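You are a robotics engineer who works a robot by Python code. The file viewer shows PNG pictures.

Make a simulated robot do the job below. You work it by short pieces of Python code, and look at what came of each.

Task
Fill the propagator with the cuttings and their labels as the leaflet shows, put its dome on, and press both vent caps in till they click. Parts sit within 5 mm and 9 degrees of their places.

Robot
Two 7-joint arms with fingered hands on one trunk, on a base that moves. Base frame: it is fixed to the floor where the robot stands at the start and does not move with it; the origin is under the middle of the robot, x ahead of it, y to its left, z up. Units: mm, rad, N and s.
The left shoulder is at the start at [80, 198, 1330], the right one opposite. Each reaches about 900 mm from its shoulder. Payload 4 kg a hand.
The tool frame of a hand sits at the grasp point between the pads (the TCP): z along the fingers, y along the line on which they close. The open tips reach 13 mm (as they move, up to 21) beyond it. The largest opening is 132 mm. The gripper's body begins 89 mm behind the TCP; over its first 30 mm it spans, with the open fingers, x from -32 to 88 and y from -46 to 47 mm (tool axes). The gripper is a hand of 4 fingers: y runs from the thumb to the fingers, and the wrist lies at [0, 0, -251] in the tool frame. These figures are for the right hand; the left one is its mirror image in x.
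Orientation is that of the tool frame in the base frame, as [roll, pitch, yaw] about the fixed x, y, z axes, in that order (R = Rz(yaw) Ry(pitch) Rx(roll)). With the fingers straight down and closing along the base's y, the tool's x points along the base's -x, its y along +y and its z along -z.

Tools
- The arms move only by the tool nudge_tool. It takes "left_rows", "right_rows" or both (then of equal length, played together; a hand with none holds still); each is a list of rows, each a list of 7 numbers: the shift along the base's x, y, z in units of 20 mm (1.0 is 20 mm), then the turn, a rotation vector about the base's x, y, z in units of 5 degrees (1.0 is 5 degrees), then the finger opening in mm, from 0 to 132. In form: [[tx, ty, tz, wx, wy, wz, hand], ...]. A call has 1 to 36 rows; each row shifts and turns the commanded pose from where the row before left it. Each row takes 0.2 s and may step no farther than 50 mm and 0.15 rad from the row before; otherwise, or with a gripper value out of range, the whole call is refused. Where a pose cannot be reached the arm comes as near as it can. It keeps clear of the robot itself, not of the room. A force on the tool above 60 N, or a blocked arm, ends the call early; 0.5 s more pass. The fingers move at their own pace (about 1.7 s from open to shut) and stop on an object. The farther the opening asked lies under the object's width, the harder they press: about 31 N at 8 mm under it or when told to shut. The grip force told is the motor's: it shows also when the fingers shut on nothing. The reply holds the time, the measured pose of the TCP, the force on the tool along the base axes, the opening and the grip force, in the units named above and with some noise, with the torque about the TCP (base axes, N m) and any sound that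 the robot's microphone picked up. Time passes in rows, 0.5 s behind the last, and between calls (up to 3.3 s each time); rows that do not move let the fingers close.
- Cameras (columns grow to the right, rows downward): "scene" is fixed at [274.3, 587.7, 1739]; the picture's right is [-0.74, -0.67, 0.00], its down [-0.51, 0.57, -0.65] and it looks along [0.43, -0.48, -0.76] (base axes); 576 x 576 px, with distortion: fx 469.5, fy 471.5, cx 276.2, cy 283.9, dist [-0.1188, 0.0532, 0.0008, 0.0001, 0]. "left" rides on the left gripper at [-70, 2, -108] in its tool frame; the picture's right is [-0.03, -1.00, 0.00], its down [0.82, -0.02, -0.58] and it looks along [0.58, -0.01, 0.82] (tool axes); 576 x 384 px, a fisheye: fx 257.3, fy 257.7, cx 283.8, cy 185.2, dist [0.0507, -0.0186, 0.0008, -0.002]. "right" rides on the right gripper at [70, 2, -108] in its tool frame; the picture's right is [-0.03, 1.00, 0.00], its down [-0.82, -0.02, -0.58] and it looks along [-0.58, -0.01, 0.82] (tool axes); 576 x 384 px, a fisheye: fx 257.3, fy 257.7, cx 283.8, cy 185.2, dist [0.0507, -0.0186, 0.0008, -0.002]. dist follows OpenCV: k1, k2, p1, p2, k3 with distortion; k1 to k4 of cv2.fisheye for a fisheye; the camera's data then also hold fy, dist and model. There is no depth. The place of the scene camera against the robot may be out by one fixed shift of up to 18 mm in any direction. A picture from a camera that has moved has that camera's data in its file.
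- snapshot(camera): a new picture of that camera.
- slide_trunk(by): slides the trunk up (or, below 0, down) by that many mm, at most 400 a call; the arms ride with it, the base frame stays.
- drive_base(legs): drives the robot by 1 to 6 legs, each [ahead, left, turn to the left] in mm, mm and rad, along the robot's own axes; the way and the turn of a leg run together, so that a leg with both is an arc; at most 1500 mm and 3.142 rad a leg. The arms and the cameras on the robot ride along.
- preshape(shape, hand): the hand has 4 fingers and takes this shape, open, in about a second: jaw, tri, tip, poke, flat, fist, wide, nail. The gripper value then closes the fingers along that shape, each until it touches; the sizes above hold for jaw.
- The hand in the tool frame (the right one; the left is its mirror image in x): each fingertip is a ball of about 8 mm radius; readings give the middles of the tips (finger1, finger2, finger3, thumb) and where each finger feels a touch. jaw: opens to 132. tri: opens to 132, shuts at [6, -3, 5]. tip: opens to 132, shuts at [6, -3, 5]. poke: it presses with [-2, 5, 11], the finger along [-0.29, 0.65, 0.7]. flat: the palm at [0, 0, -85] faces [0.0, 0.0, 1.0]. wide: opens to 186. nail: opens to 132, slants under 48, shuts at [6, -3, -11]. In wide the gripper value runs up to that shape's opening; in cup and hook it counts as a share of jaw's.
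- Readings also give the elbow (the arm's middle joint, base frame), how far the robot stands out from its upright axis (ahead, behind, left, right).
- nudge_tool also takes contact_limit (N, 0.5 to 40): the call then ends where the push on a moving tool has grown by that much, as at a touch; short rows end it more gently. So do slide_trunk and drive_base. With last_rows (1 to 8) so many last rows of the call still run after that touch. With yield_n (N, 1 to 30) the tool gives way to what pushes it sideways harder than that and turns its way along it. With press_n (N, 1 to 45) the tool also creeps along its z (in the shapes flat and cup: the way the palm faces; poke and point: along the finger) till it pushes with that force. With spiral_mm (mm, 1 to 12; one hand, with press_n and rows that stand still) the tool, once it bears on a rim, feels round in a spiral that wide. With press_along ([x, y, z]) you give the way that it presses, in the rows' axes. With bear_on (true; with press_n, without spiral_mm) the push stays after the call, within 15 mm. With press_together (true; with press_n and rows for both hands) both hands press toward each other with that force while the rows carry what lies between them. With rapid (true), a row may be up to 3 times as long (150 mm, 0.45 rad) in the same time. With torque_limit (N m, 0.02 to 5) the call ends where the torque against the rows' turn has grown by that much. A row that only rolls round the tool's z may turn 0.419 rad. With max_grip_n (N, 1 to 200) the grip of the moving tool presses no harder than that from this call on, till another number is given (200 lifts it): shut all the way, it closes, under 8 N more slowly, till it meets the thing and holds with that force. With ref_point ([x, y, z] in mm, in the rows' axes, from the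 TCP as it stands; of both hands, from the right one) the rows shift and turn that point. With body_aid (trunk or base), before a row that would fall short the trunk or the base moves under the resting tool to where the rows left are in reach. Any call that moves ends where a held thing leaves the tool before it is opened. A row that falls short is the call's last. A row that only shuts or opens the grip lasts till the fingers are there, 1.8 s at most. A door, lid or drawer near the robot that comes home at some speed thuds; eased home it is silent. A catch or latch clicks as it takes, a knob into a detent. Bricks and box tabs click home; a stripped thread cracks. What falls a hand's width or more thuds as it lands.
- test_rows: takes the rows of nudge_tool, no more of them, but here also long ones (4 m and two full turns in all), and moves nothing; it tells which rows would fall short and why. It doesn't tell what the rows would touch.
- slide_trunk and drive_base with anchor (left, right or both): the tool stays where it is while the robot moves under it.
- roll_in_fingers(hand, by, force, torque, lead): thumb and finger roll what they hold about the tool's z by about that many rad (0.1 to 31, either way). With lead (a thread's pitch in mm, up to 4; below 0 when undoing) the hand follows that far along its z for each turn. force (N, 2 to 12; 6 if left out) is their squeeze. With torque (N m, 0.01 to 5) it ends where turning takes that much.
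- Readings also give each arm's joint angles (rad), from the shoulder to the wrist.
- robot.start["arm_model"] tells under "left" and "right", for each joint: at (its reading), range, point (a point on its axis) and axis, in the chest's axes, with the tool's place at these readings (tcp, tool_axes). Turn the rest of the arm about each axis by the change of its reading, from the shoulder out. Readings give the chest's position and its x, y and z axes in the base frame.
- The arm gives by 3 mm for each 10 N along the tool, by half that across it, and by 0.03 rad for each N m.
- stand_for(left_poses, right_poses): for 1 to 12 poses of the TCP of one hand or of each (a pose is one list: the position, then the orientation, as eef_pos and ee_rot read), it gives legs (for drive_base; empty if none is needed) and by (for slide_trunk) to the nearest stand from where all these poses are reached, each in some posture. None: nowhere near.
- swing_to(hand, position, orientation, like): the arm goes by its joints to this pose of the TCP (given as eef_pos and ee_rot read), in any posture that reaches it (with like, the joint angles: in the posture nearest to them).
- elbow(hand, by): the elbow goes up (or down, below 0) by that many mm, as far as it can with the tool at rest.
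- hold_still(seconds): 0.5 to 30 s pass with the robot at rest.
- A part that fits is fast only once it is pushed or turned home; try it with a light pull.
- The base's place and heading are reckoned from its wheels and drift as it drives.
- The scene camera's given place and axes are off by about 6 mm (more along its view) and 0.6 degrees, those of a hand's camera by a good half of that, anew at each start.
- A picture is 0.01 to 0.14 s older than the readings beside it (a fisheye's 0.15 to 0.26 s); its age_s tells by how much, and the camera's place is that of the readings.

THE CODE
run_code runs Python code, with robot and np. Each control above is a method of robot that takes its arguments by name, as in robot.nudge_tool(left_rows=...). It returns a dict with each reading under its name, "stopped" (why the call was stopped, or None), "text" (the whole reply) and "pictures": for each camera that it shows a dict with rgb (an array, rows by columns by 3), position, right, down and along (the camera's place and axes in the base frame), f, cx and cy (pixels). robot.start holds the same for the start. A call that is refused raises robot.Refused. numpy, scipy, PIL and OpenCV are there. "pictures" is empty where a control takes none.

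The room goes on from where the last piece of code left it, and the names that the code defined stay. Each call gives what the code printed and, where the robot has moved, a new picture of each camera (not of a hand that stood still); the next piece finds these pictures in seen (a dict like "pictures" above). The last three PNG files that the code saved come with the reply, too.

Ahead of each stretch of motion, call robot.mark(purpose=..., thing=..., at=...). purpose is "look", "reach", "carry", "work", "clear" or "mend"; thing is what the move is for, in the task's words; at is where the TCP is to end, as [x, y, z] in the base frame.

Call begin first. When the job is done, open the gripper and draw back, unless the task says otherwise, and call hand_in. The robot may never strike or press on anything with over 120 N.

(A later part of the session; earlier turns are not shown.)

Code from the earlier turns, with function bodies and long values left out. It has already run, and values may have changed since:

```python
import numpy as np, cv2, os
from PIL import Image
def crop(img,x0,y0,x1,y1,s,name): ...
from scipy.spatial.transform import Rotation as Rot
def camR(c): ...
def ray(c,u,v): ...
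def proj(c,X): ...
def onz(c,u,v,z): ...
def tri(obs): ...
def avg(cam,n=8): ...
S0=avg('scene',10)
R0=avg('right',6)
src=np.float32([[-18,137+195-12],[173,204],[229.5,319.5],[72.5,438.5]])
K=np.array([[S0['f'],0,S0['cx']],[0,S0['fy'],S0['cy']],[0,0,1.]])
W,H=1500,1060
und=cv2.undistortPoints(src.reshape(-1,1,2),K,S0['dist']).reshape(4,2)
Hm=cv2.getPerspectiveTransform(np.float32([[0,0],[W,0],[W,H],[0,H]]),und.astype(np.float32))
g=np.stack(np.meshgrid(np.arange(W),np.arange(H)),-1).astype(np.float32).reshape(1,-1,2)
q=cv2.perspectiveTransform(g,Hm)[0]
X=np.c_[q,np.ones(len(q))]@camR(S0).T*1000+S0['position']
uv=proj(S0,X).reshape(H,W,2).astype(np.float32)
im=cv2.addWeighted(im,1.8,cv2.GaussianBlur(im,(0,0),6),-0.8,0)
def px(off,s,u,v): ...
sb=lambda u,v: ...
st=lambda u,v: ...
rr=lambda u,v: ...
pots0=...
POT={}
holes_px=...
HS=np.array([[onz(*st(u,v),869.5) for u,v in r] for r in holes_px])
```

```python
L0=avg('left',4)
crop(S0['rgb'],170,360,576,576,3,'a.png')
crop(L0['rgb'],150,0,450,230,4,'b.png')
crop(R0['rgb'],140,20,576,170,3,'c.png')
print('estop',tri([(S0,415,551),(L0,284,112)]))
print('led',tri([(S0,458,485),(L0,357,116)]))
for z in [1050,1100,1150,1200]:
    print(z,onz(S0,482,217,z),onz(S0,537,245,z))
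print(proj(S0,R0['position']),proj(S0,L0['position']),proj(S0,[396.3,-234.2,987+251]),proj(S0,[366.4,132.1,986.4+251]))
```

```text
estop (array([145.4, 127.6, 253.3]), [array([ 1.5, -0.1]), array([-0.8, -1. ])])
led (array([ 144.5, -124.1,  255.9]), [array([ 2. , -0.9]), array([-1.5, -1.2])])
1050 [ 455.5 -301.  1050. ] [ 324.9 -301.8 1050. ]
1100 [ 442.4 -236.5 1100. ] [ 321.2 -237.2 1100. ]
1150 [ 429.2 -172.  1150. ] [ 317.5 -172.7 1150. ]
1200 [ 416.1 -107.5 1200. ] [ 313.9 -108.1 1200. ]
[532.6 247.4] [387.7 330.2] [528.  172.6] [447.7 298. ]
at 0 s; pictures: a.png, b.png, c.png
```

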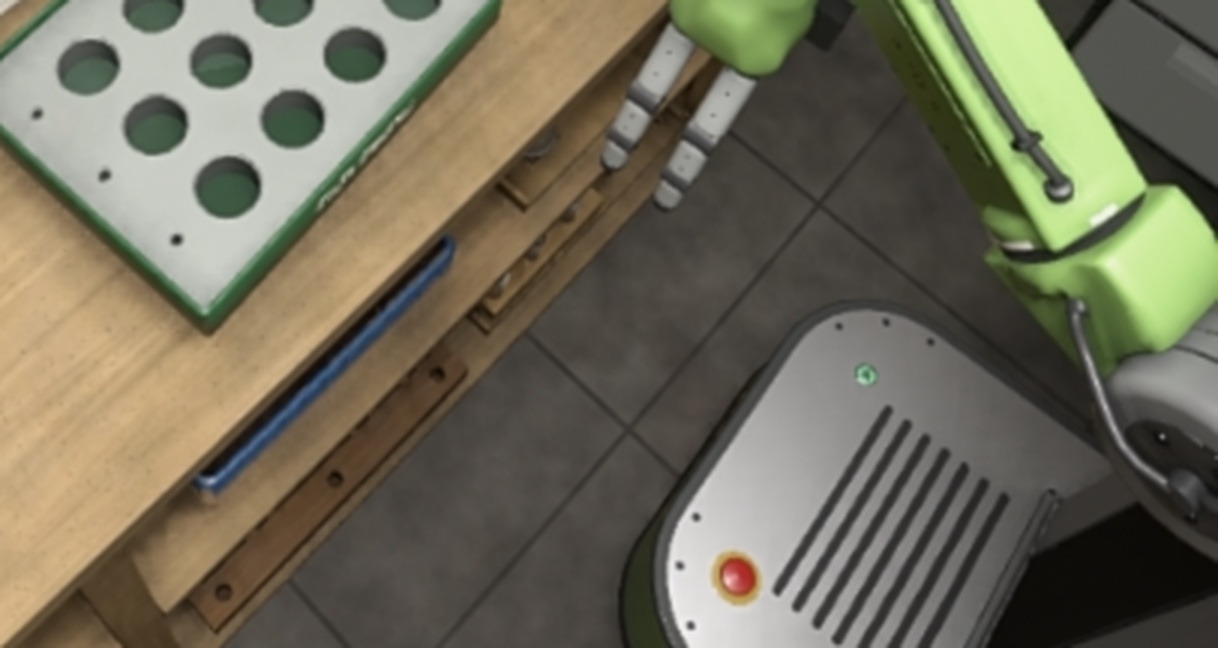

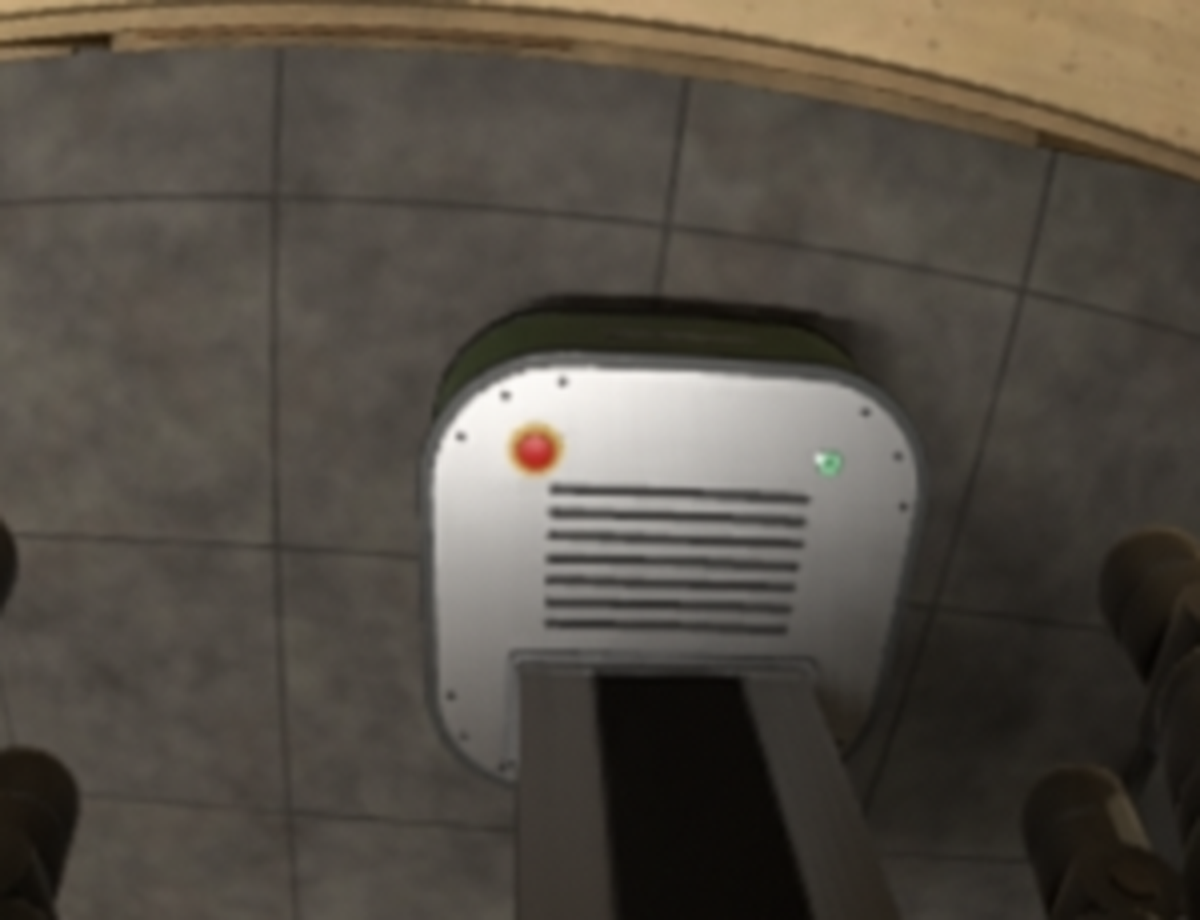

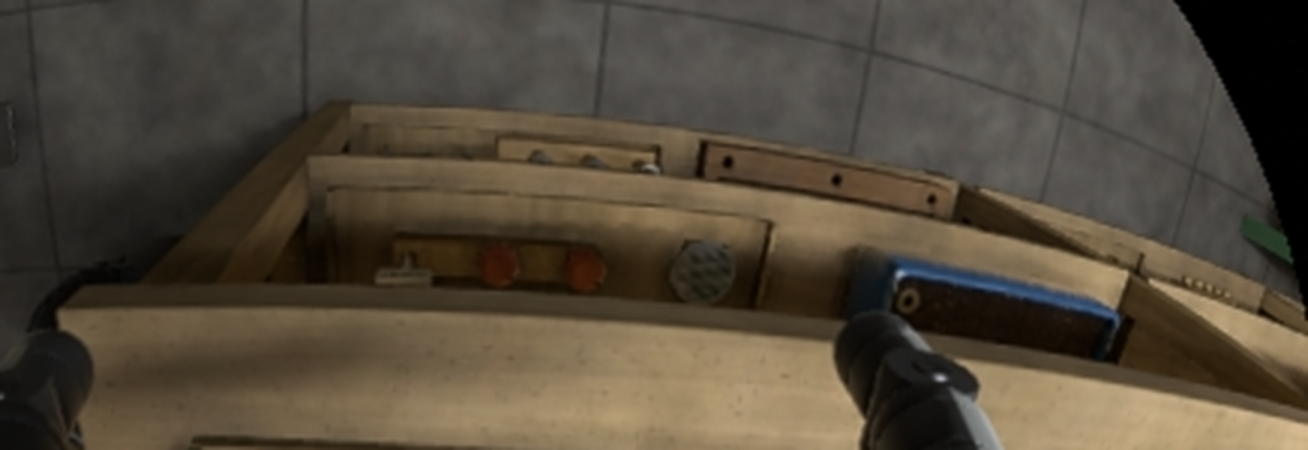

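```python
ll=lambda u,v:(L0,*px((150,0),4,u,v))
sa=lambda u,v:(S0,*px((170,360),3,u,v))
r2=lambda u,v:(R0,*px((140,20),3,u,v))
print('base top',[onz(*ll(u,v),245) for u,v in [(600,352),(780,360),(421,520),(922,500),(470,385)]])
print('base low',[onz(*ll(u,v),30) for u,v in [(600,308),(780,320)]])
for n,a,b in [('hole1',sa(437,373),r2(727,162)),('hole2',sa(335,478),r2(837,180)),('hole3',sa(223,592),r2(931,199)),('shelf2 corner',sa(170,610),r2(1128,272)),('blue',sa(450,240),r2(893,264))]:
    print(n,*tri([a,b]))
print('low shelf edge',[onz(*r2(u,v),z) for u,v in [(350,103),(700,130),(960,180)] for z in (100,170)])
AM=robot.start['arm_model']
def fk(side,q,full=False):
    m=AM[side]; R=np.eye(3); t=np.zeros(3); pts=[]
    for a,p,q0,qi in zip(m['axis'],m['point'],m['at'],q):
        a=np.array(a);p=np.array(p); pts.append(R@p+t)
        Ri=Rot.from_rotvec(a/np.linalg.norm(a)*(qi-q0)).as_matrix()
        t=t+R@(p-Ri@p); R=R@Ri
    T=R@np.array(m['tcp'])+t; Rt=R@np.array(m['tool_axes']).T
    return (T,Rt,pts) if full else (T,Rt)
from scipy.optimize import least_squares
def toolR(yaw,tilt=0,tdir=0):
    # fingers down; yaw 0 => tool x along -x (deg). tilt: fingers lean toward azimuth tdir
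    R=Rot.from_euler('z',yaw,degrees=True)*Rot.from_euler('xyz',[np.pi,0,np.pi])
    ax=np.array([np.sin(np.radians(tdir)),-np.cos(np.radians(tdir)),0])
    return (Rot.from_rotvec(ax*np.radians(tilt))*R).as_matrix()
def ik(side,p,R,chest,q0=None,head=0):
    m=AM[side]; lo,hi=np.array(m['range']).T
    Rc=Rot.from_euler('z',head).as_matrix(); pc=Rc.T@(np.array(p)-chest); Rr=Rc.T@R
    q0=np.clip(m['at'] if q0 is None else q0,lo+1e-3,hi-1e-3)
    def f(q):
        T,Rt=fk(side,q); return np.r_[T-pc,200*Rot.from_matrix(Rt@Rr.T).as_rotvec(),0.3*(q-q0)]
    s=least_squares(f,q0,bounds=(lo,hi)); return s.x,np.linalg.norm(s.fun[:3]),np.linalg.norm(s.fun[3:6])/200
for cz in [1330,1250,1200,1150]:
  for tilt in [0,10,20,30]:
    q=None;out=[]
    for x in range(500,900,10):
        q,e,er=ik('right',[x,-198,885],toolR(0,tilt,0),np.array([0,0,cz]),q)
        if e<0.7 and er<0.004: out.append(x)
    print(cz,tilt,out[:1],out[-1:])
```

```text
base top [array([226.9,  75.3, 245. ]), array([228.6, -76.7, 245. ]), array([ 71.1, 227.1, 245. ]), array([ 110. , -227.2,  245. ]), array([195.7, 182.8, 245. ])]
base low [array([221.2,  62.8,  30. ]), array([ 219.7, -124.9,   30. ])]
hole1 [501.3 138.2 127.8] [array([0.7, 0.8]), array([-0.1,  0.9])]
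hole2 [511.3 298.4 130.2] [array([0.7, 0.8]), array([-0.1,  0.8])]
hole3 [522.4 459.1 125.3] [array([0.7, 0.8]), array([-0.1,  0.8])]
shelf2 corner [495.3 524.4 456.7] [array([0.3, 0.4]), array([-0.1,  0.3])]
blue [506.9 151.1 523.2] [array([1.8, 2.1]), array([-0.5,  2.7])]
low shelf edge [array([ 432.6, -335.6,  100. ]), array([ 425.1, -328.3,  170. ]), array([462.9, 107.3, 100. ]), array([453.2,  83.5, 170. ]), array([489.5, 522.7, 100. ]), array([478. , 469.7, 170. ])]
1330 0 [500] [690]
1330 10 [500] [730]
1330 20 [500] [770]
1330 30 [500] [800]
1250 0 [500] [710]
1250 10 [500] [750]
1250 20 [500] [790]
1250 30 [500] [830]
1200 0 [500] [720]
1200 10 [500] [760]
1200 20 [500] [800]
1200 30 [500] [840]
1150 0 [530] [720]
1150 10 [500] [770]
1150 20 [500] [810]
1150 30 [500] [850]
at 0 s; pictures: none, as the robot has not moved
```

```python
for dz in [200,250,300,350,400,450,500,540]:
    q=None;out=[]
    for r in list(range(400,680,10)):
        q,e,er=ik('right',[78.5+r,-197.3,1330-dz],toolR(0),np.array([0,0,1330]),q)
        if e<0.7 and er<0.004: out.append(r)
    q=None
    for r in list(range(400,90,-10)):
        q,e,er=ik('right',[78.5+r,-197.3,1330-dz],toolR(0),np.array([0,0,1330]),q)
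        if e<0.7 and er<0.004: out.append(r)
    print(dz,min(out),max(out))
a=S0['rgb'][160:310,270:440].astype(float)
a=np.clip((a-[60,50,30])*3.0,0,255).astype(np.uint8)
Image.fromarray(a).resize((170*8,150*8),Image.BICUBIC).save('a.png')
a=S0['rgb'][160:310,270:440].astype(float)+1
b=a[...,2]/a[...,0]
Image.fromarray(np.clip((b-0.4)*400,0,255).astype(np.uint8)).resize((170*8,150*8),Image.BICUBIC).save('b.png')
r5=lambda u,v:(R0,*px((170,150),5,u,v))
print('label top',onz(*r5(990,488),930),onz(*r5(1127,488),930),onz(*r5(990,478),930),onz(*r5(990,495),930))
```

```text
200 480 640
250 460 640
300 410 640
350 230 640
400 100 630
450 100 610
500 100 590
540 100 580
label top [ 519.5 -152.   930. ] [ 522.6 -121.2  930. ] [ 516.5 -152.6  930. ] [ 521.7 -151.6  930. ]
at 0 s; pictures: a.png, b.png
```

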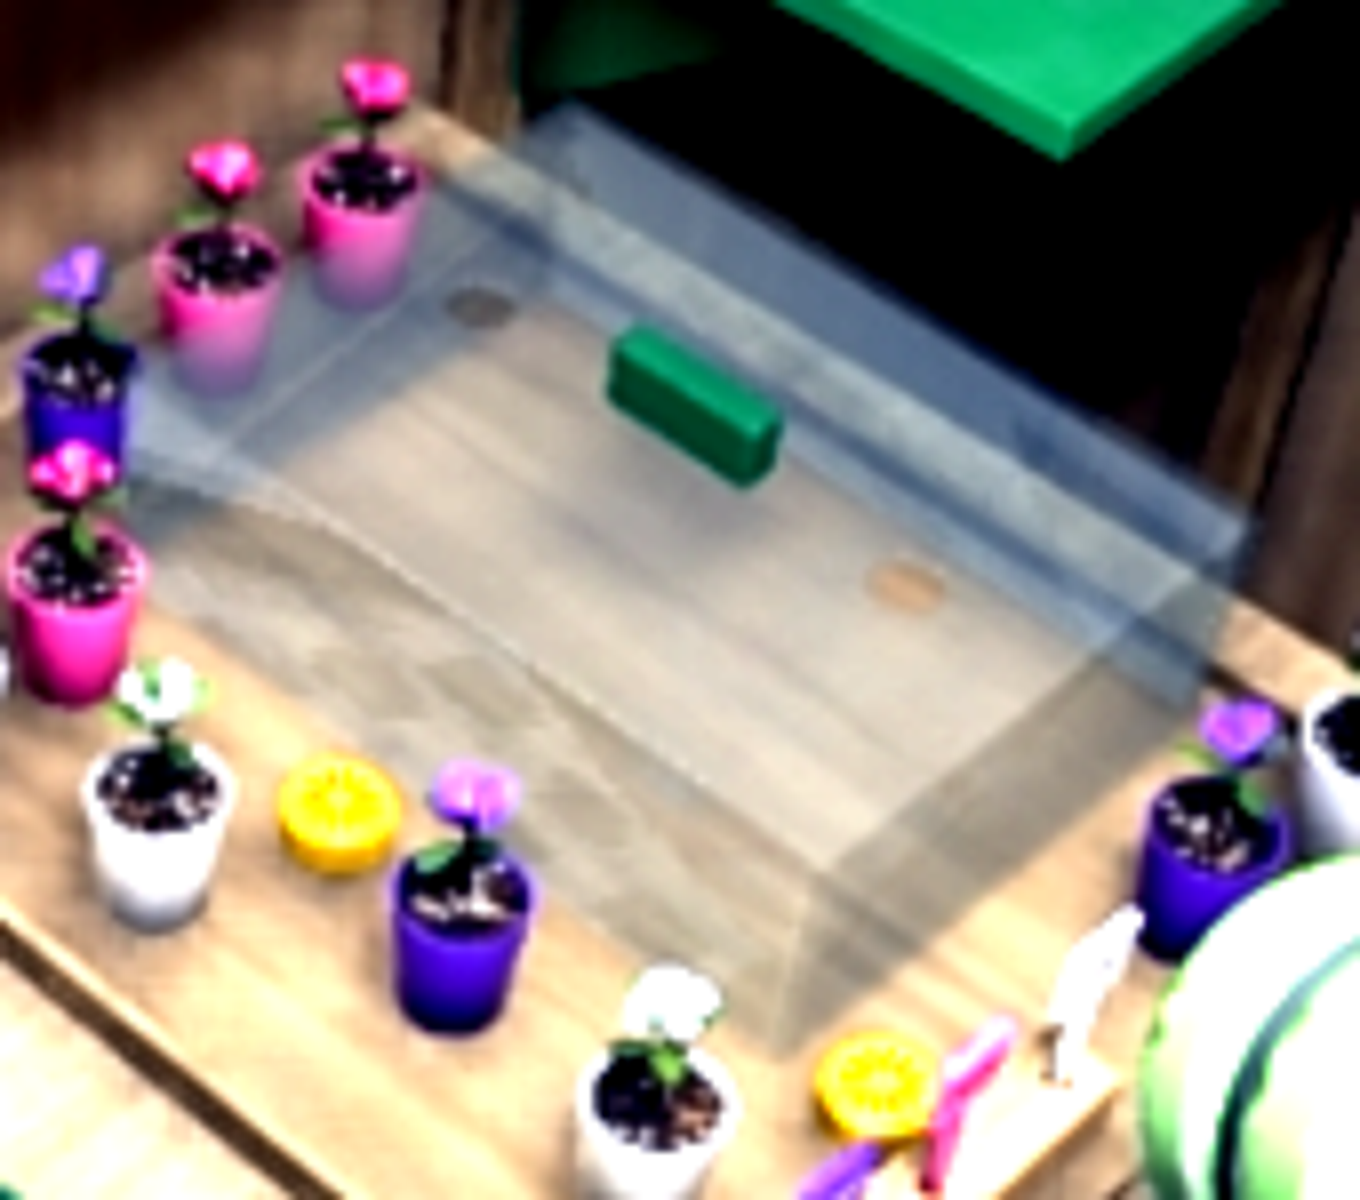

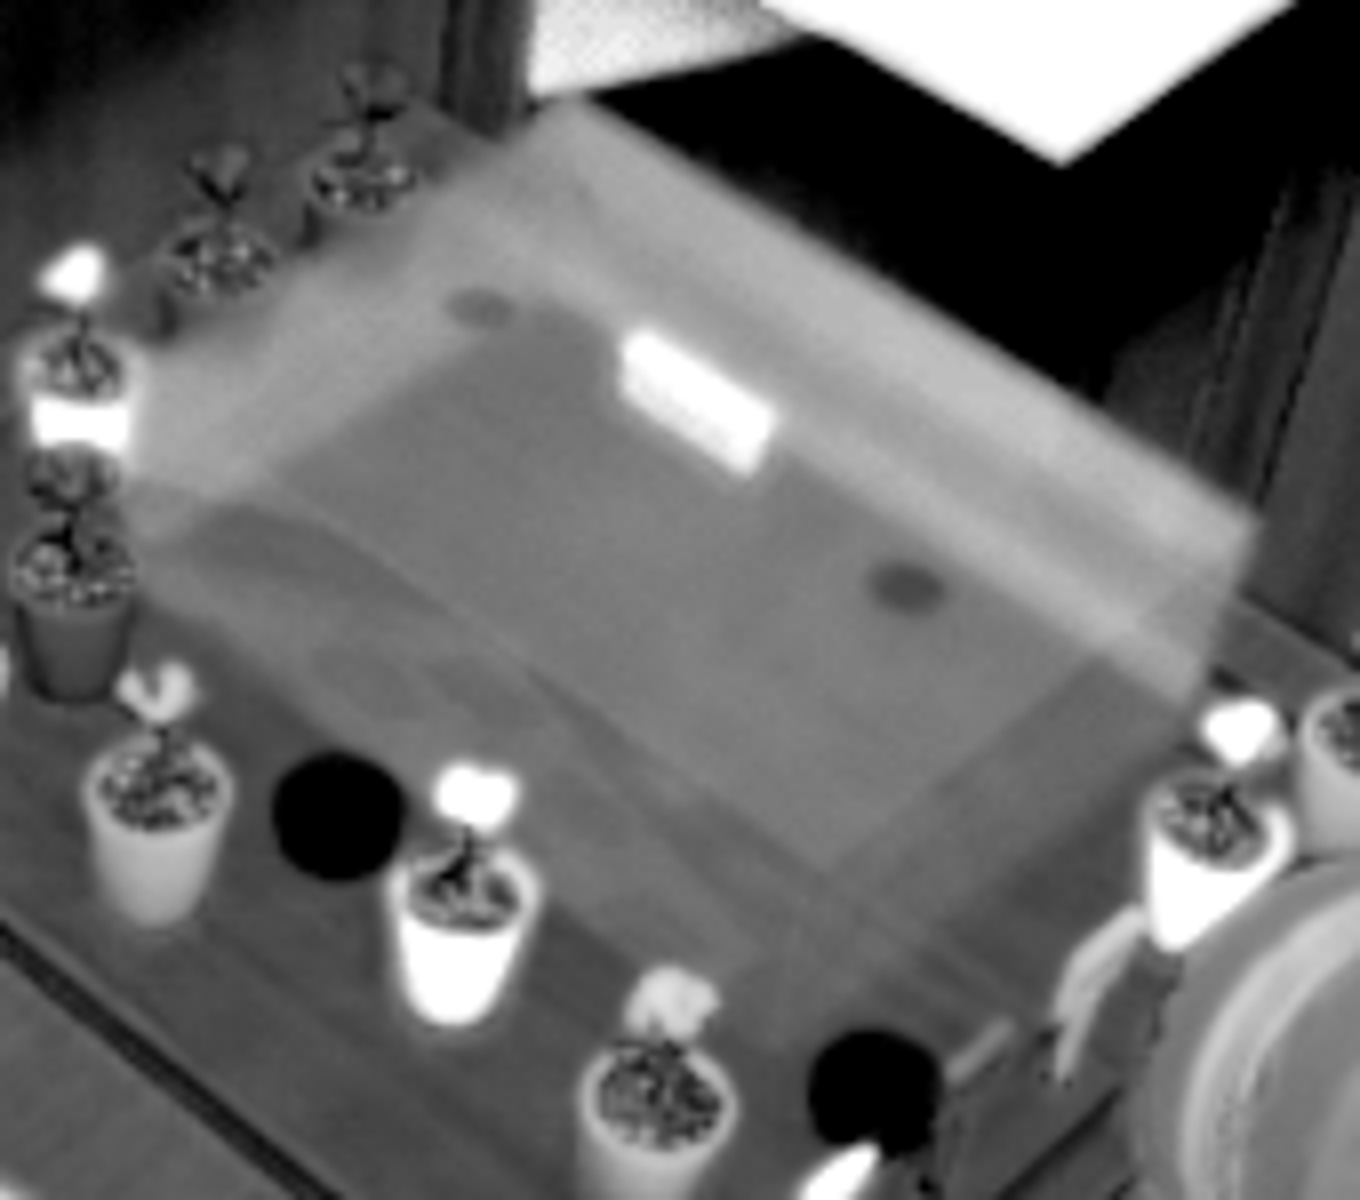

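```python
s3=lambda u,v:(S0,*px((300,60),5,u,v))
r3=lambda u,v:(R0,*px((0,200),5,u,v))
print('green back right',tri([s3(600,118),r3(250,680)]))
s8=lambda u,v:(S0,*px((270,160),8,u,v))
print('dome top nr',tri([s8(1258,520),r5(232,672)]))
print('dome bot nr',tri([s8(1190,705),r5(300,418)]))
print('dome bot nl',tri([s8(780,1050),r5(1010,432)]))
for z in (938,942):
  print('dome top',[onz(*s8(u,v),z) for u,v in [(575,98),(1258,520),(808,870),(130,375),(480,307),(906,586)]])
print('dome bottom',[onz(*s8(u,v),850) for u,v in [(1190,705),(780,1050),(150,600),(545,300)]])
crop(S0['rgb'],0,0,576,300,2,'a.png')
a=S0['rgb'][100:400,0:350].astype(float)
Image.fromarray(np.clip(a*2,0,255).astype(np.uint8)).resize((350*4,300*4),Image.BICUBIC).save('b.png')
```

```text
green back right (array([ 972.3, -962.6,  954.4]), [array([ 1.6, -1.2]), array([ 1.8, -0.3])])
dome top nr (array([ 577.9, -317. ,  935.2]), [array([-0.2,  1.2]), array([-1.6,  2. ])])
dome bot nr (array([ 578.7, -313.5,  852.8]), [array([0. , 1.4]), array([-1.4,  2.3])])
dome bot nl (array([ 600.7, -108.7,  842. ]), [array([0.2, 0.7]), array([-0.5,  1.2])])
dome top [array([ 871.5, -346.2,  938. ]), array([ 578.6, -318.2,  938. ]), array([600. , -96.4, 938. ]), array([ 888.5, -127.3,  938. ]), array([ 825.4, -231.8,  938. ]), array([ 645.1, -215.5,  938. ])]
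dome top [array([ 868.5, -341.6,  942. ]), array([ 577.1, -313.7,  942. ]), array([598.4, -93. , 942. ]), array([ 885.5, -123.7,  942. ]), array([ 822.6, -227.7,  942. ]), array([ 643.3, -211.5,  942. ])]
dome bottom [array([ 582.5, -320.9,  850. ]), array([ 599.5, -104.1,  850. ]), array([ 873.6, -122.6,  850. ]), array([ 870.6, -341.4,  850. ])]
at 0 s; pictures: a.png, b.png
```

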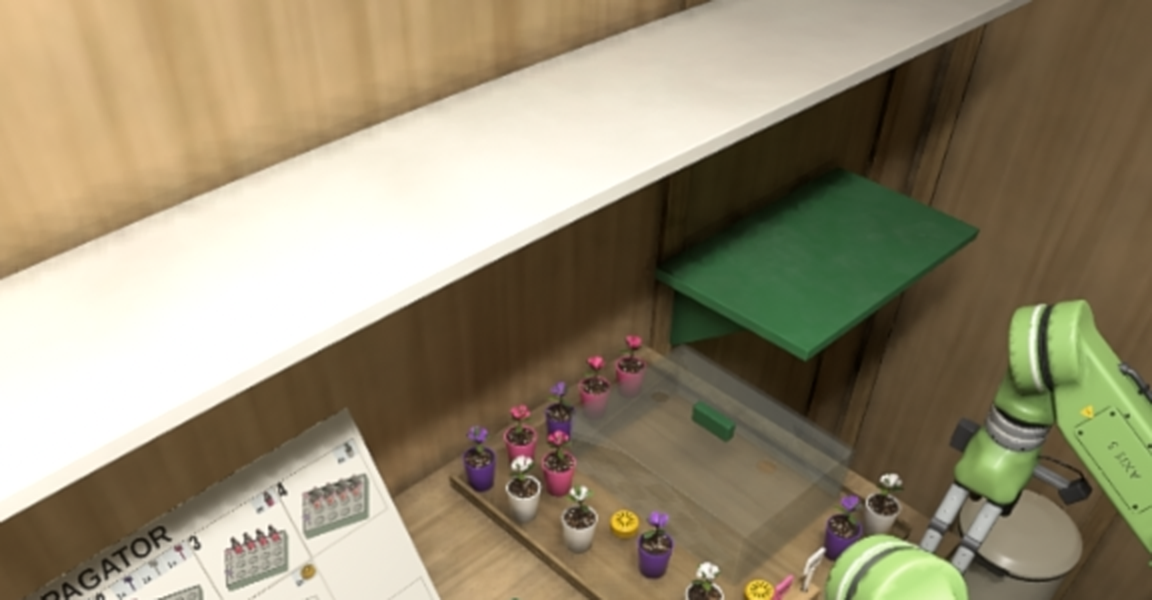

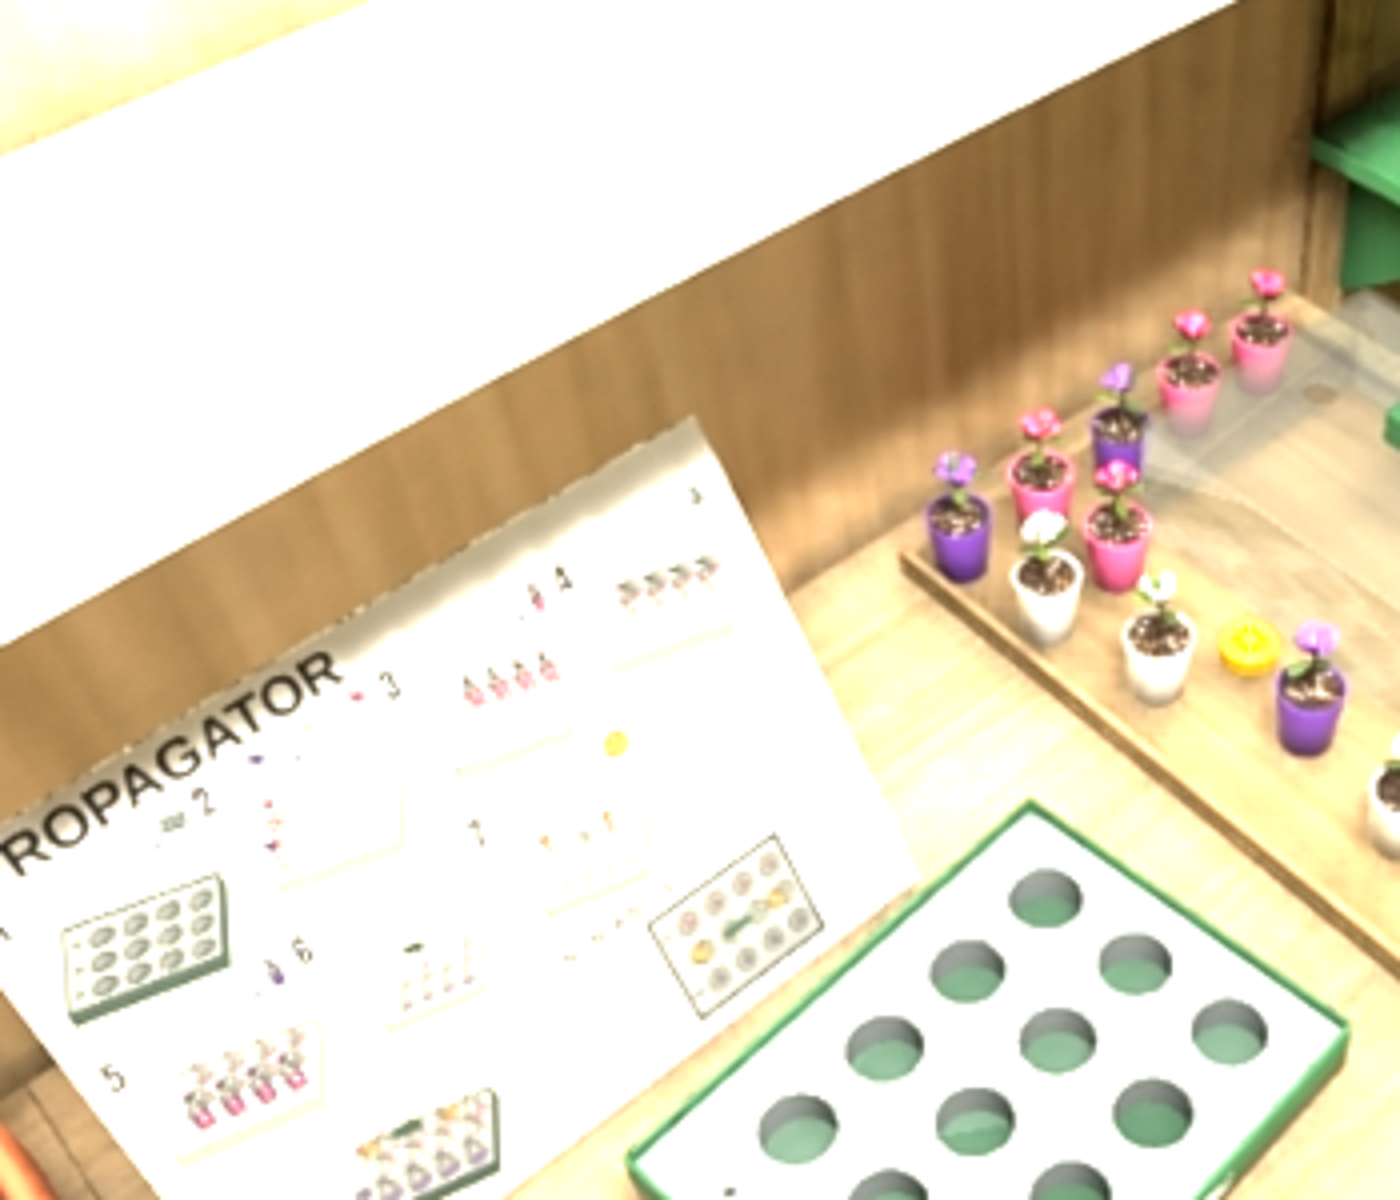

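```python
def Rof(rpy): return Rot.from_euler('xyz',rpy).as_matrix()
def row(p0,R0_,p1,R1,g):
    return [*((np.array(p1)-p0)/20).tolist(),*(Rot.from_matrix(R1@R0_.T).as_rotvec()/np.radians(5)).tolist(),float(g)]
cur=robot.start
def test_stand(C,h,cz,poses,show=True):
    Rz=Rot.from_euler('z',h,degrees=True).as_matrix()
    p=np.array(cur['right_eef_pos']);R=Rof(cur['right_ee_rot']); rows=[]
    for P_,R_ in poses:
        p1=Rz.T@(np.array(P_,float)-[C[0],C[1],cz-1330])+[1.6,-3.4,0]; R1=Rz.T@R_
        rows.append(row(p,R,p1,R1,60)); p,R=p1,R1
    r=robot.test_rows(right_rows=rows); print(r['text']); return r
C=(163,69);h=31
r=test_stand(C,h,1360,[([533,-15,1000],toolR(86)),([533,-15,930],toolR(86)),([533,-15,970],toolR(86)),([576,392,970],toolR(91)),([576,392,930],toolR(91)),([528,-75,970],toolR(86)),([528,-75,930],toolR(86)),([528,-75,970],toolR(86)),([709,394,970],toolR(91)),([709,394,925],toolR(91)),([524,-135,970],toolR(86)),([524,-135,930],toolR(86))])
print(r.keys())
r=test_stand(C,h,1300,[([709,346,990],toolR(0)),([928,-301,990],toolR(0,6,0)),([928,-301,895],toolR(0,6,0)),([928,-301,990],toolR(0,6,0)),([709,346,990],toolR(0,6,0)),([709,346,895],toolR(0,6,0)),([954,-17,990],toolR(0,6,0)),([954,-17,895],toolR(0,6,0))])
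r=test_stand(C,h,1360,[([514,-301,990],toolR(0)),([514,-301,895],toolR(0)),([533,-233,895],toolR(0)),([533,-233,990],toolR(0)),([600,-32,990],toolR(0)),([600,-32,895],toolR(0)),([561,-97,870],toolR(0)),([735,-224,960],toolR(0)),([735,-224,1070],toolR(0)),([645,264,1070],toolR(90))])
```

```text
right hand would fall short: row 1, 2, 3, 4, 6, 7, 8, 9, 11, 12 (row 1: the arm would meet the robot's body; short by 120.0 mm and 0.908 rad; another posture of the arm reaches the last pose; with body_aid the robot looks for a place from which the rows are in reach)
right fingertips at the last pose, as now bent (base frame): [[134.0, -335.0, 895.0], [154.0, -305.0, 895.0], [275.0, -390.0, 895.0], [255.0, -420.0, 895.0]]
dict_keys(['stopped', 'text', 'right hand would fall short', 'right fingertips at the last pose, as now bent (base frame)', 'pictures'])
every row is in reach
right fingertips at the last pose, as now bent (base frame): [[657.0, -410.0, 918.0], [688.0, -429.0, 922.0], [611.0, -556.0, 922.0], [581.0, -537.0, 918.0]]
right hand would fall short: row 1, 2, 3, 4, 5, 6, 7, 8, 9, 10 (row 1: the arm would meet the robot's body; short by 388.0 mm and 0.541 rad; another posture of the arm reaches the last pose; with body_aid the robot looks for a place from which the rows are in reach)
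right fingertips at the last pose, as now bent (base frame): [[441.0, -60.0, 1035.0], [460.0, -29.0, 1035.0], [586.0, -105.0, 1035.0], [568.0, -136.0, 1035.0]]
at 0 s; pictures: scene
```

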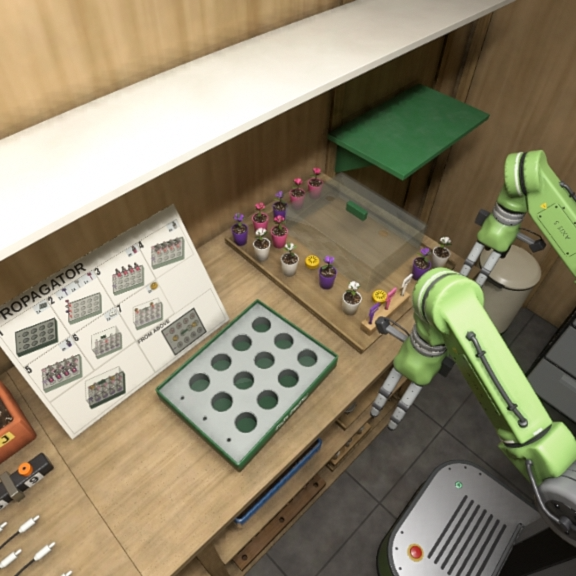

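```python
def near_limit(az,dz,tilt=0,yaw=None):
    sh=np.array([80.6,-198.2]); d=np.array([np.cos(np.radians(az)),np.sin(np.radians(az))])
    p=np.array(cur['right_eef_pos']);R=Rof(cur['right_ee_rot']); rows=[]
    y=az if yaw is None else yaw
    rs=list(range(420,150,-15))
    poses=[([500,-230,1330-dz],toolR(0))]+[([*(sh+r*d),1330-dz],toolR(y,tilt,az)) for r in rs]
    for P_,R_ in poses:
        rows.append(row(p,R,P_,R_,60)); p,R=np.array(P_,float),R_
    t=robot.test_rows(right_rows=rows)['text'].split('\n')[0]
    if 'fall short' not in t: return rs[-1],''
    import re
    k=int(re.search(r'row (\d+)',t).group(1))
    return (rs[k-3] if k>=3 else None), re.search(r'\(row \d+: (.*?);',t).group(1)[:28]
for dz in [350,400,450,500]:
    print(dz,[(az,near_limit(az,dz)) for az in (-80,-60,-40,-20,0,20)])
print('tilt',[(az,near_limit(az,400,-12)) for az in (-80,-60,-40,-20,0,20)])
```

```text
350 [(-80, (None, 'the arm would meet the robot')), (-60, (225, 'joint 2, 6 at its end (1 is ')), (-40, (345, 'the arm would meet the robot')), (-20, (330, 'the arm would meet the robot')), (0, (240, 'joint 2, 6 at its end (1 is ')), (20, (225, 'joint 2, 6 at its end (1 is '))]
400 [(-80, (165, '')), (-60, (165, '')), (-40, (315, 'the arm would meet the robot')), (-20, (300, 'the arm would meet the robot')), (0, (165, '')), (20, (165, ''))]
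450 [(-80, (165, '')), (-60, (165, '')), (-40, (285, 'the arm would meet the robot')), (-20, (285, 'the arm would meet the robot')), (0, (165, '')), (20, (165, ''))]
500 [(-80, (165, '')), (-60, (165, '')), (-40, (255, 'the arm would meet the robot')), (-20, (240, 'the arm would meet the robot')), (0, (165, '')), (20, (165, ''))]
tilt [(-80, (210, 'joint 2, 6 at its end (1 is ')), (-60, (210, 'joint 2, 6 at its end (1 is ')), (-40, (300, 'the arm would meet the robot')), (-20, (300, 'the arm would meet the robot')), (0, (210, 'joint 2, 6 at its end (1 is ')), (20, (210, 'joint 2, 6 at its end (1 is '))]
at 0 s; pictures: scene
```

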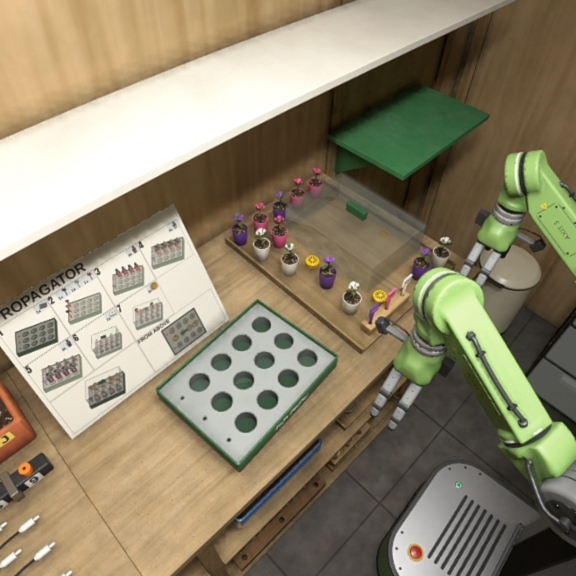

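```python
Image.fromarray(np.clip(L0['rgb'].astype(float)*1.8,0,255).astype(np.uint8)).resize((1440,960),Image.LANCZOS).save('a.png')
for n,(u,v) in {'left bench a':(36,58),'left bench b':(18,68),'left bench c':(75,240),'left bench d':(74,300),'stool a':(207,265),'stool b':(172,260),'stool c':(220,308),'cab':(465,117),'cab2':(395,270)}.items():
    print(n,[onz(L0,u,v,z) for z in (0,450,850)])
C=(31,239);h=31
r=test_stand(C,h,1330,[([533,-15,986],toolR(86)),([533,-15,930],toolR(86)),([533,-15,975],toolR(86)),([576,392,975],toolR(91)),([576,392,925],toolR(91)),([576,392,975],toolR(91)),([528,-75,975],toolR(86)),([528,-75,930],toolR(86)),([528,-75,975],toolR(86)),([709,394,975],toolR(91)),([709,394,925],toolR(91)),([709,394,975],toolR(91)),([524,-135,975],toolR(86)),([524,-135,930],toolR(86))])
```

```text
left bench a [array([ 460.7, 1462.9,    0. ]), array([450., 917., 450.]), array([440.5, 431.8, 850. ])]
left bench b [array([ 447.1, 1664.4,    0. ]), array([ 442. , 1035.8,  450. ]), array([437.5, 477.1, 850. ])]
left bench c [array([-934.9, 1814.6,    0. ]), array([-372.5, 1124.3,  450. ]), array([127.5, 510.7, 850. ])]
left bench d [array([-2165.8,  2697.4,     0. ]), array([-1097.9,  1644.6,   450. ]), array([-148.6,  708.8,  850. ])]
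stool a [array([-1057.9,   647.7,     0. ]), array([-445. ,  436.6,  450. ]), array([ 99.9, 249. , 850. ])]
stool b [array([-1031.4,   913.4,     0. ]), array([-429.3,  593.2,  450. ]), array([105.8, 308.6, 850. ])]
stool c [array([-1715.5,   656.6,     0. ]), array([-832.5,  441.9,  450. ]), array([-47.6, 251. , 850. ])]
cab [array([ 107.6, -806.2,    0. ]), array([ 241.9, -420.2,  450. ]), array([361.3, -77.1, 850. ])]
cab2 [array([-1120.6,  -760.3,     0. ]), array([-481.9, -393.2,  450. ]), array([ 85.8, -66.8, 850. ])]
right hand would fall short: row 1, 2, 3, 4 (row 1: the arm would meet the robot's body; short by 261.0 mm and 0.942 rad; another posture of the arm reaches the last pose; with body_aid the robot looks for a place from which the rows are in reach)
right fingertips at the last pose, as now bent (base frame): [[159.0, -548.0, 925.0], [180.0, -519.0, 925.0], [301.0, -604.0, 925.0], [280.0, -633.0, 925.0]]
at 0 s; pictures: scene, a.png
```

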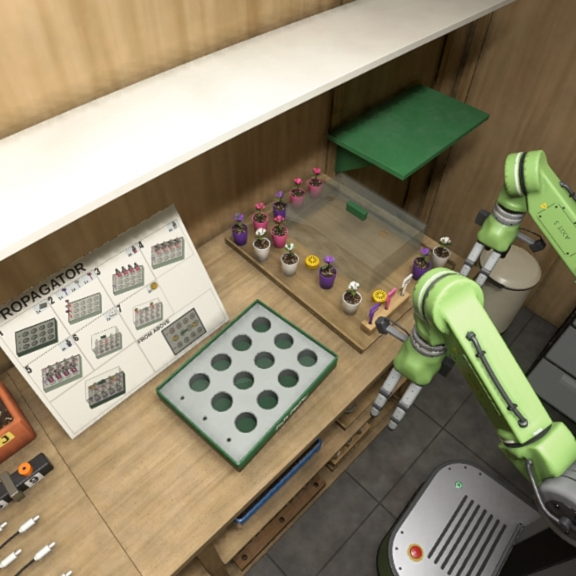

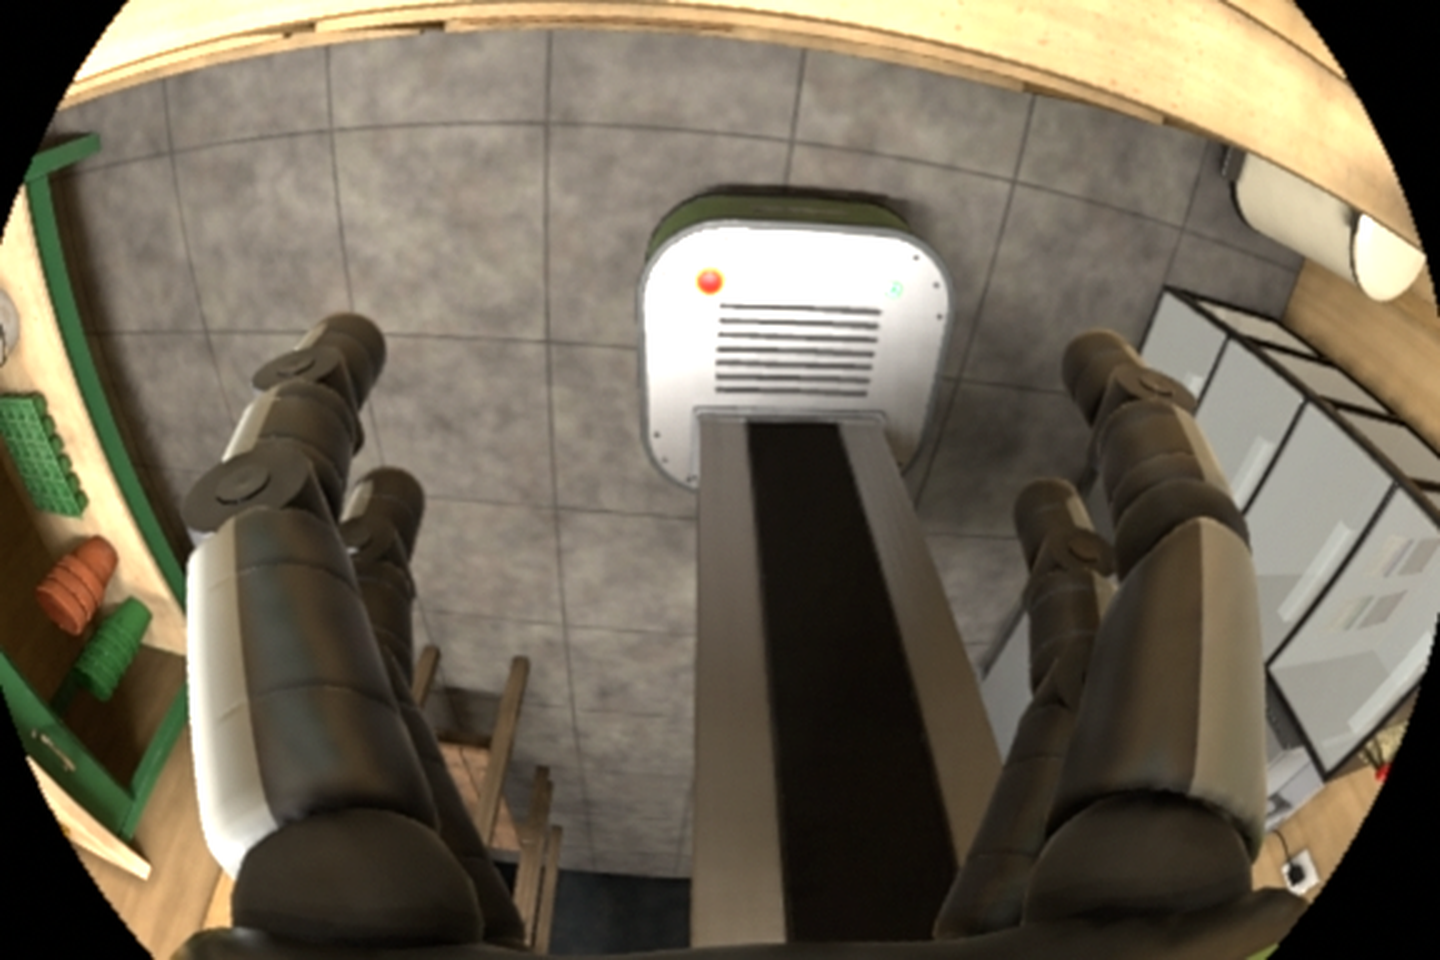

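```python
def leg_to(x,y,hd,st_):
    x0,y0,h0=st_['robot x, y, heading']; th=np.radians(hd)-h0
    d=np.array([[np.cos(h0),np.sin(h0)],[-np.sin(h0),np.cos(h0)]])@np.array([x-x0,y-y0])
    if abs(th)<1e-4: return [*d.tolist(),0.]
    V=np.array([[np.sin(th),-(1-np.cos(th))],[1-np.cos(th),np.sin(th)]])/th
    return [*np.linalg.solve(V,d).tolist(),float(th)]
lg=leg_to(11,234,31,cur); print(lg)
robot.mark(purpose='reach',thing='purple label',at=[533,-15,930])
cur=robot.drive_base(legs=[lg]); print(cur['text'])
```

```text
[73.28123844341302, 229.084337577044, 0.5420520681182421]
time_s: 2.5
left_eef_pos: [245.2, 545.1, 985.3]
left_ee_rot: [-3.138, -0.001, -2.575]
left_contact_force: [-0.3, 0.7, 0.5]
left_ft_torque: [0.0, -0.02, 0.0]
left_finger_gap: 132.1
left_grip_force: 0.0
left_shape: jaw
left_fingertips: [[-17.9, 73.5, 5.4], [18.6, 74.2, 5.0], [18.1, -73.5, 5.3], [-18.4, -73.6, 5.1]]
left_joint angles: [-0.227, -0.925, 1.662, 1.318, 1.869, 2.838, -2.618]
left_elbow: [-26.4, 451.1, 1130.1]
right_eef_pos: [466.9, 253.3, 986.8]
right_ee_rot: [-3.14, -0.001, -2.575]
right_contact_force: [-0.6, -0.7, 0.9]
right_ft_torque: [-0.01, 0.0, 0.0]
right_finger_gap: 131.9
right_grip_force: 0.1
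right_shape: jaw
right_fingertips: [[18.2, 73.7, 5.0], [-17.2, 73.8, 4.6], [-18.7, -73.9, 4.2], [17.9, -73.9, 5.0]]
right_joint angles: [0.11, -0.787, 1.635, 1.213, 1.847, 2.861, 0.164]
right_elbow: [209.4, 127.5, 1128.2]
trunk travel left (down, up): [-739.0, 101.0]
robot x, y, heading: [6.4, 236.2, 0.566]
stands out: [461.0, 275.0, 294.0, 314.0]
chest position: [7.6, 240.2, 1329.8]
chest axes: [[0.8442, 0.536, -0.0014], [-0.536, 0.8442, -0.0012], [0.0006, 0.0018, 1.0]]
at 2 s; pictures: scene, right, left
```

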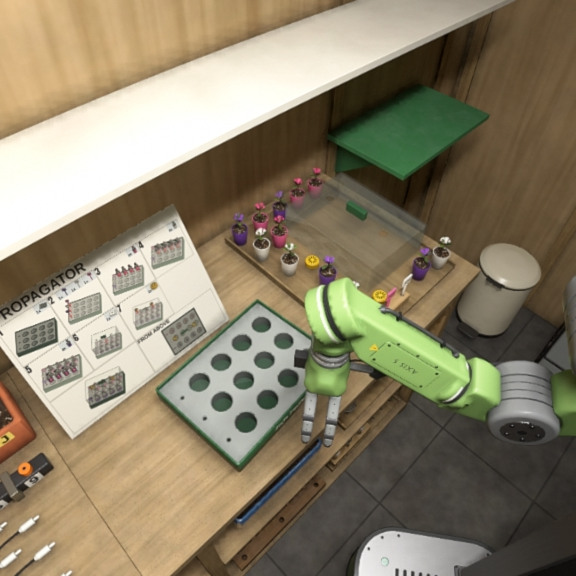

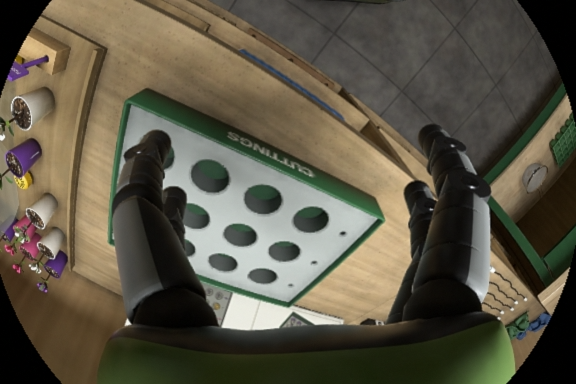

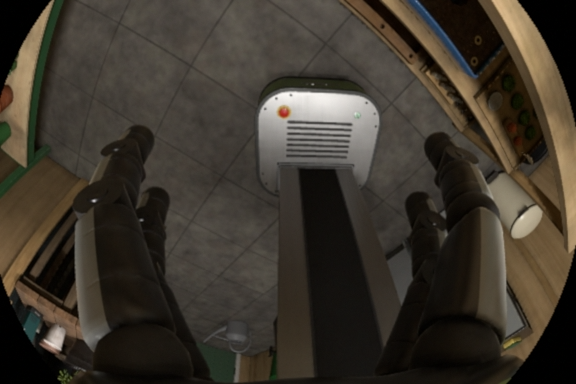

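```python
VIEWS={}
def view(name,cam='right',n=5,stand=None):
    c=avg(cam,n); c['cam']=cam; c['stand']=STAND if stand is None else stand
    c['tcp']=np.array(cur['right_eef_pos']); c['Rt']=Rof(cur['right_ee_rot']); VIEWS[name]=c; return c
STAND=1
S0['cam']='scene';S0['stand']=0;R0['cam']='right';R0['stand']=0;VIEWS['S0']=S0;VIEWS['R0']=R0
R1=view('R1'); S1=view('S1','scene')
r=robot.snapshot(camera='right'); print(r.keys(), r['pictures']['right']['position'], R1['position'])
def rect(c,z,x0,x1,y0,y1,s=3):
    # top view: up = +x, left = +y
    xs=np.arange(x1,x0,-1/s); ys=np.arange(y1,y0,-1/s)
    X=np.stack([*np.meshgrid(xs,ys,indexing='ij'),np.full((len(xs),len(ys)),z,float)],-1)
    uv=proj(c,X).astype(np.float32)
    return cv2.remap(c['rgb'],uv[...,0],uv[...,1],cv2.INTER_CUBIC)
a=rect(R1,869.5,500,790,80,450,3.5); b=rect(S0,869.5,500,790,80,450,3.5)
Image.fromarray(a).save('a.png'); Image.fromarray((a//2+b//2)).save('b.png')
crop(R1['rgb'],0,20,400,340,3,'c.png')
```

```text
dict_keys(['stopped', 'text', 'taken', 'pictures']) [ 406.8  218.1 1094.4] [ 406.8  218.1 1094.4]
at 2 s; pictures: a.png, b.png, c.png
```

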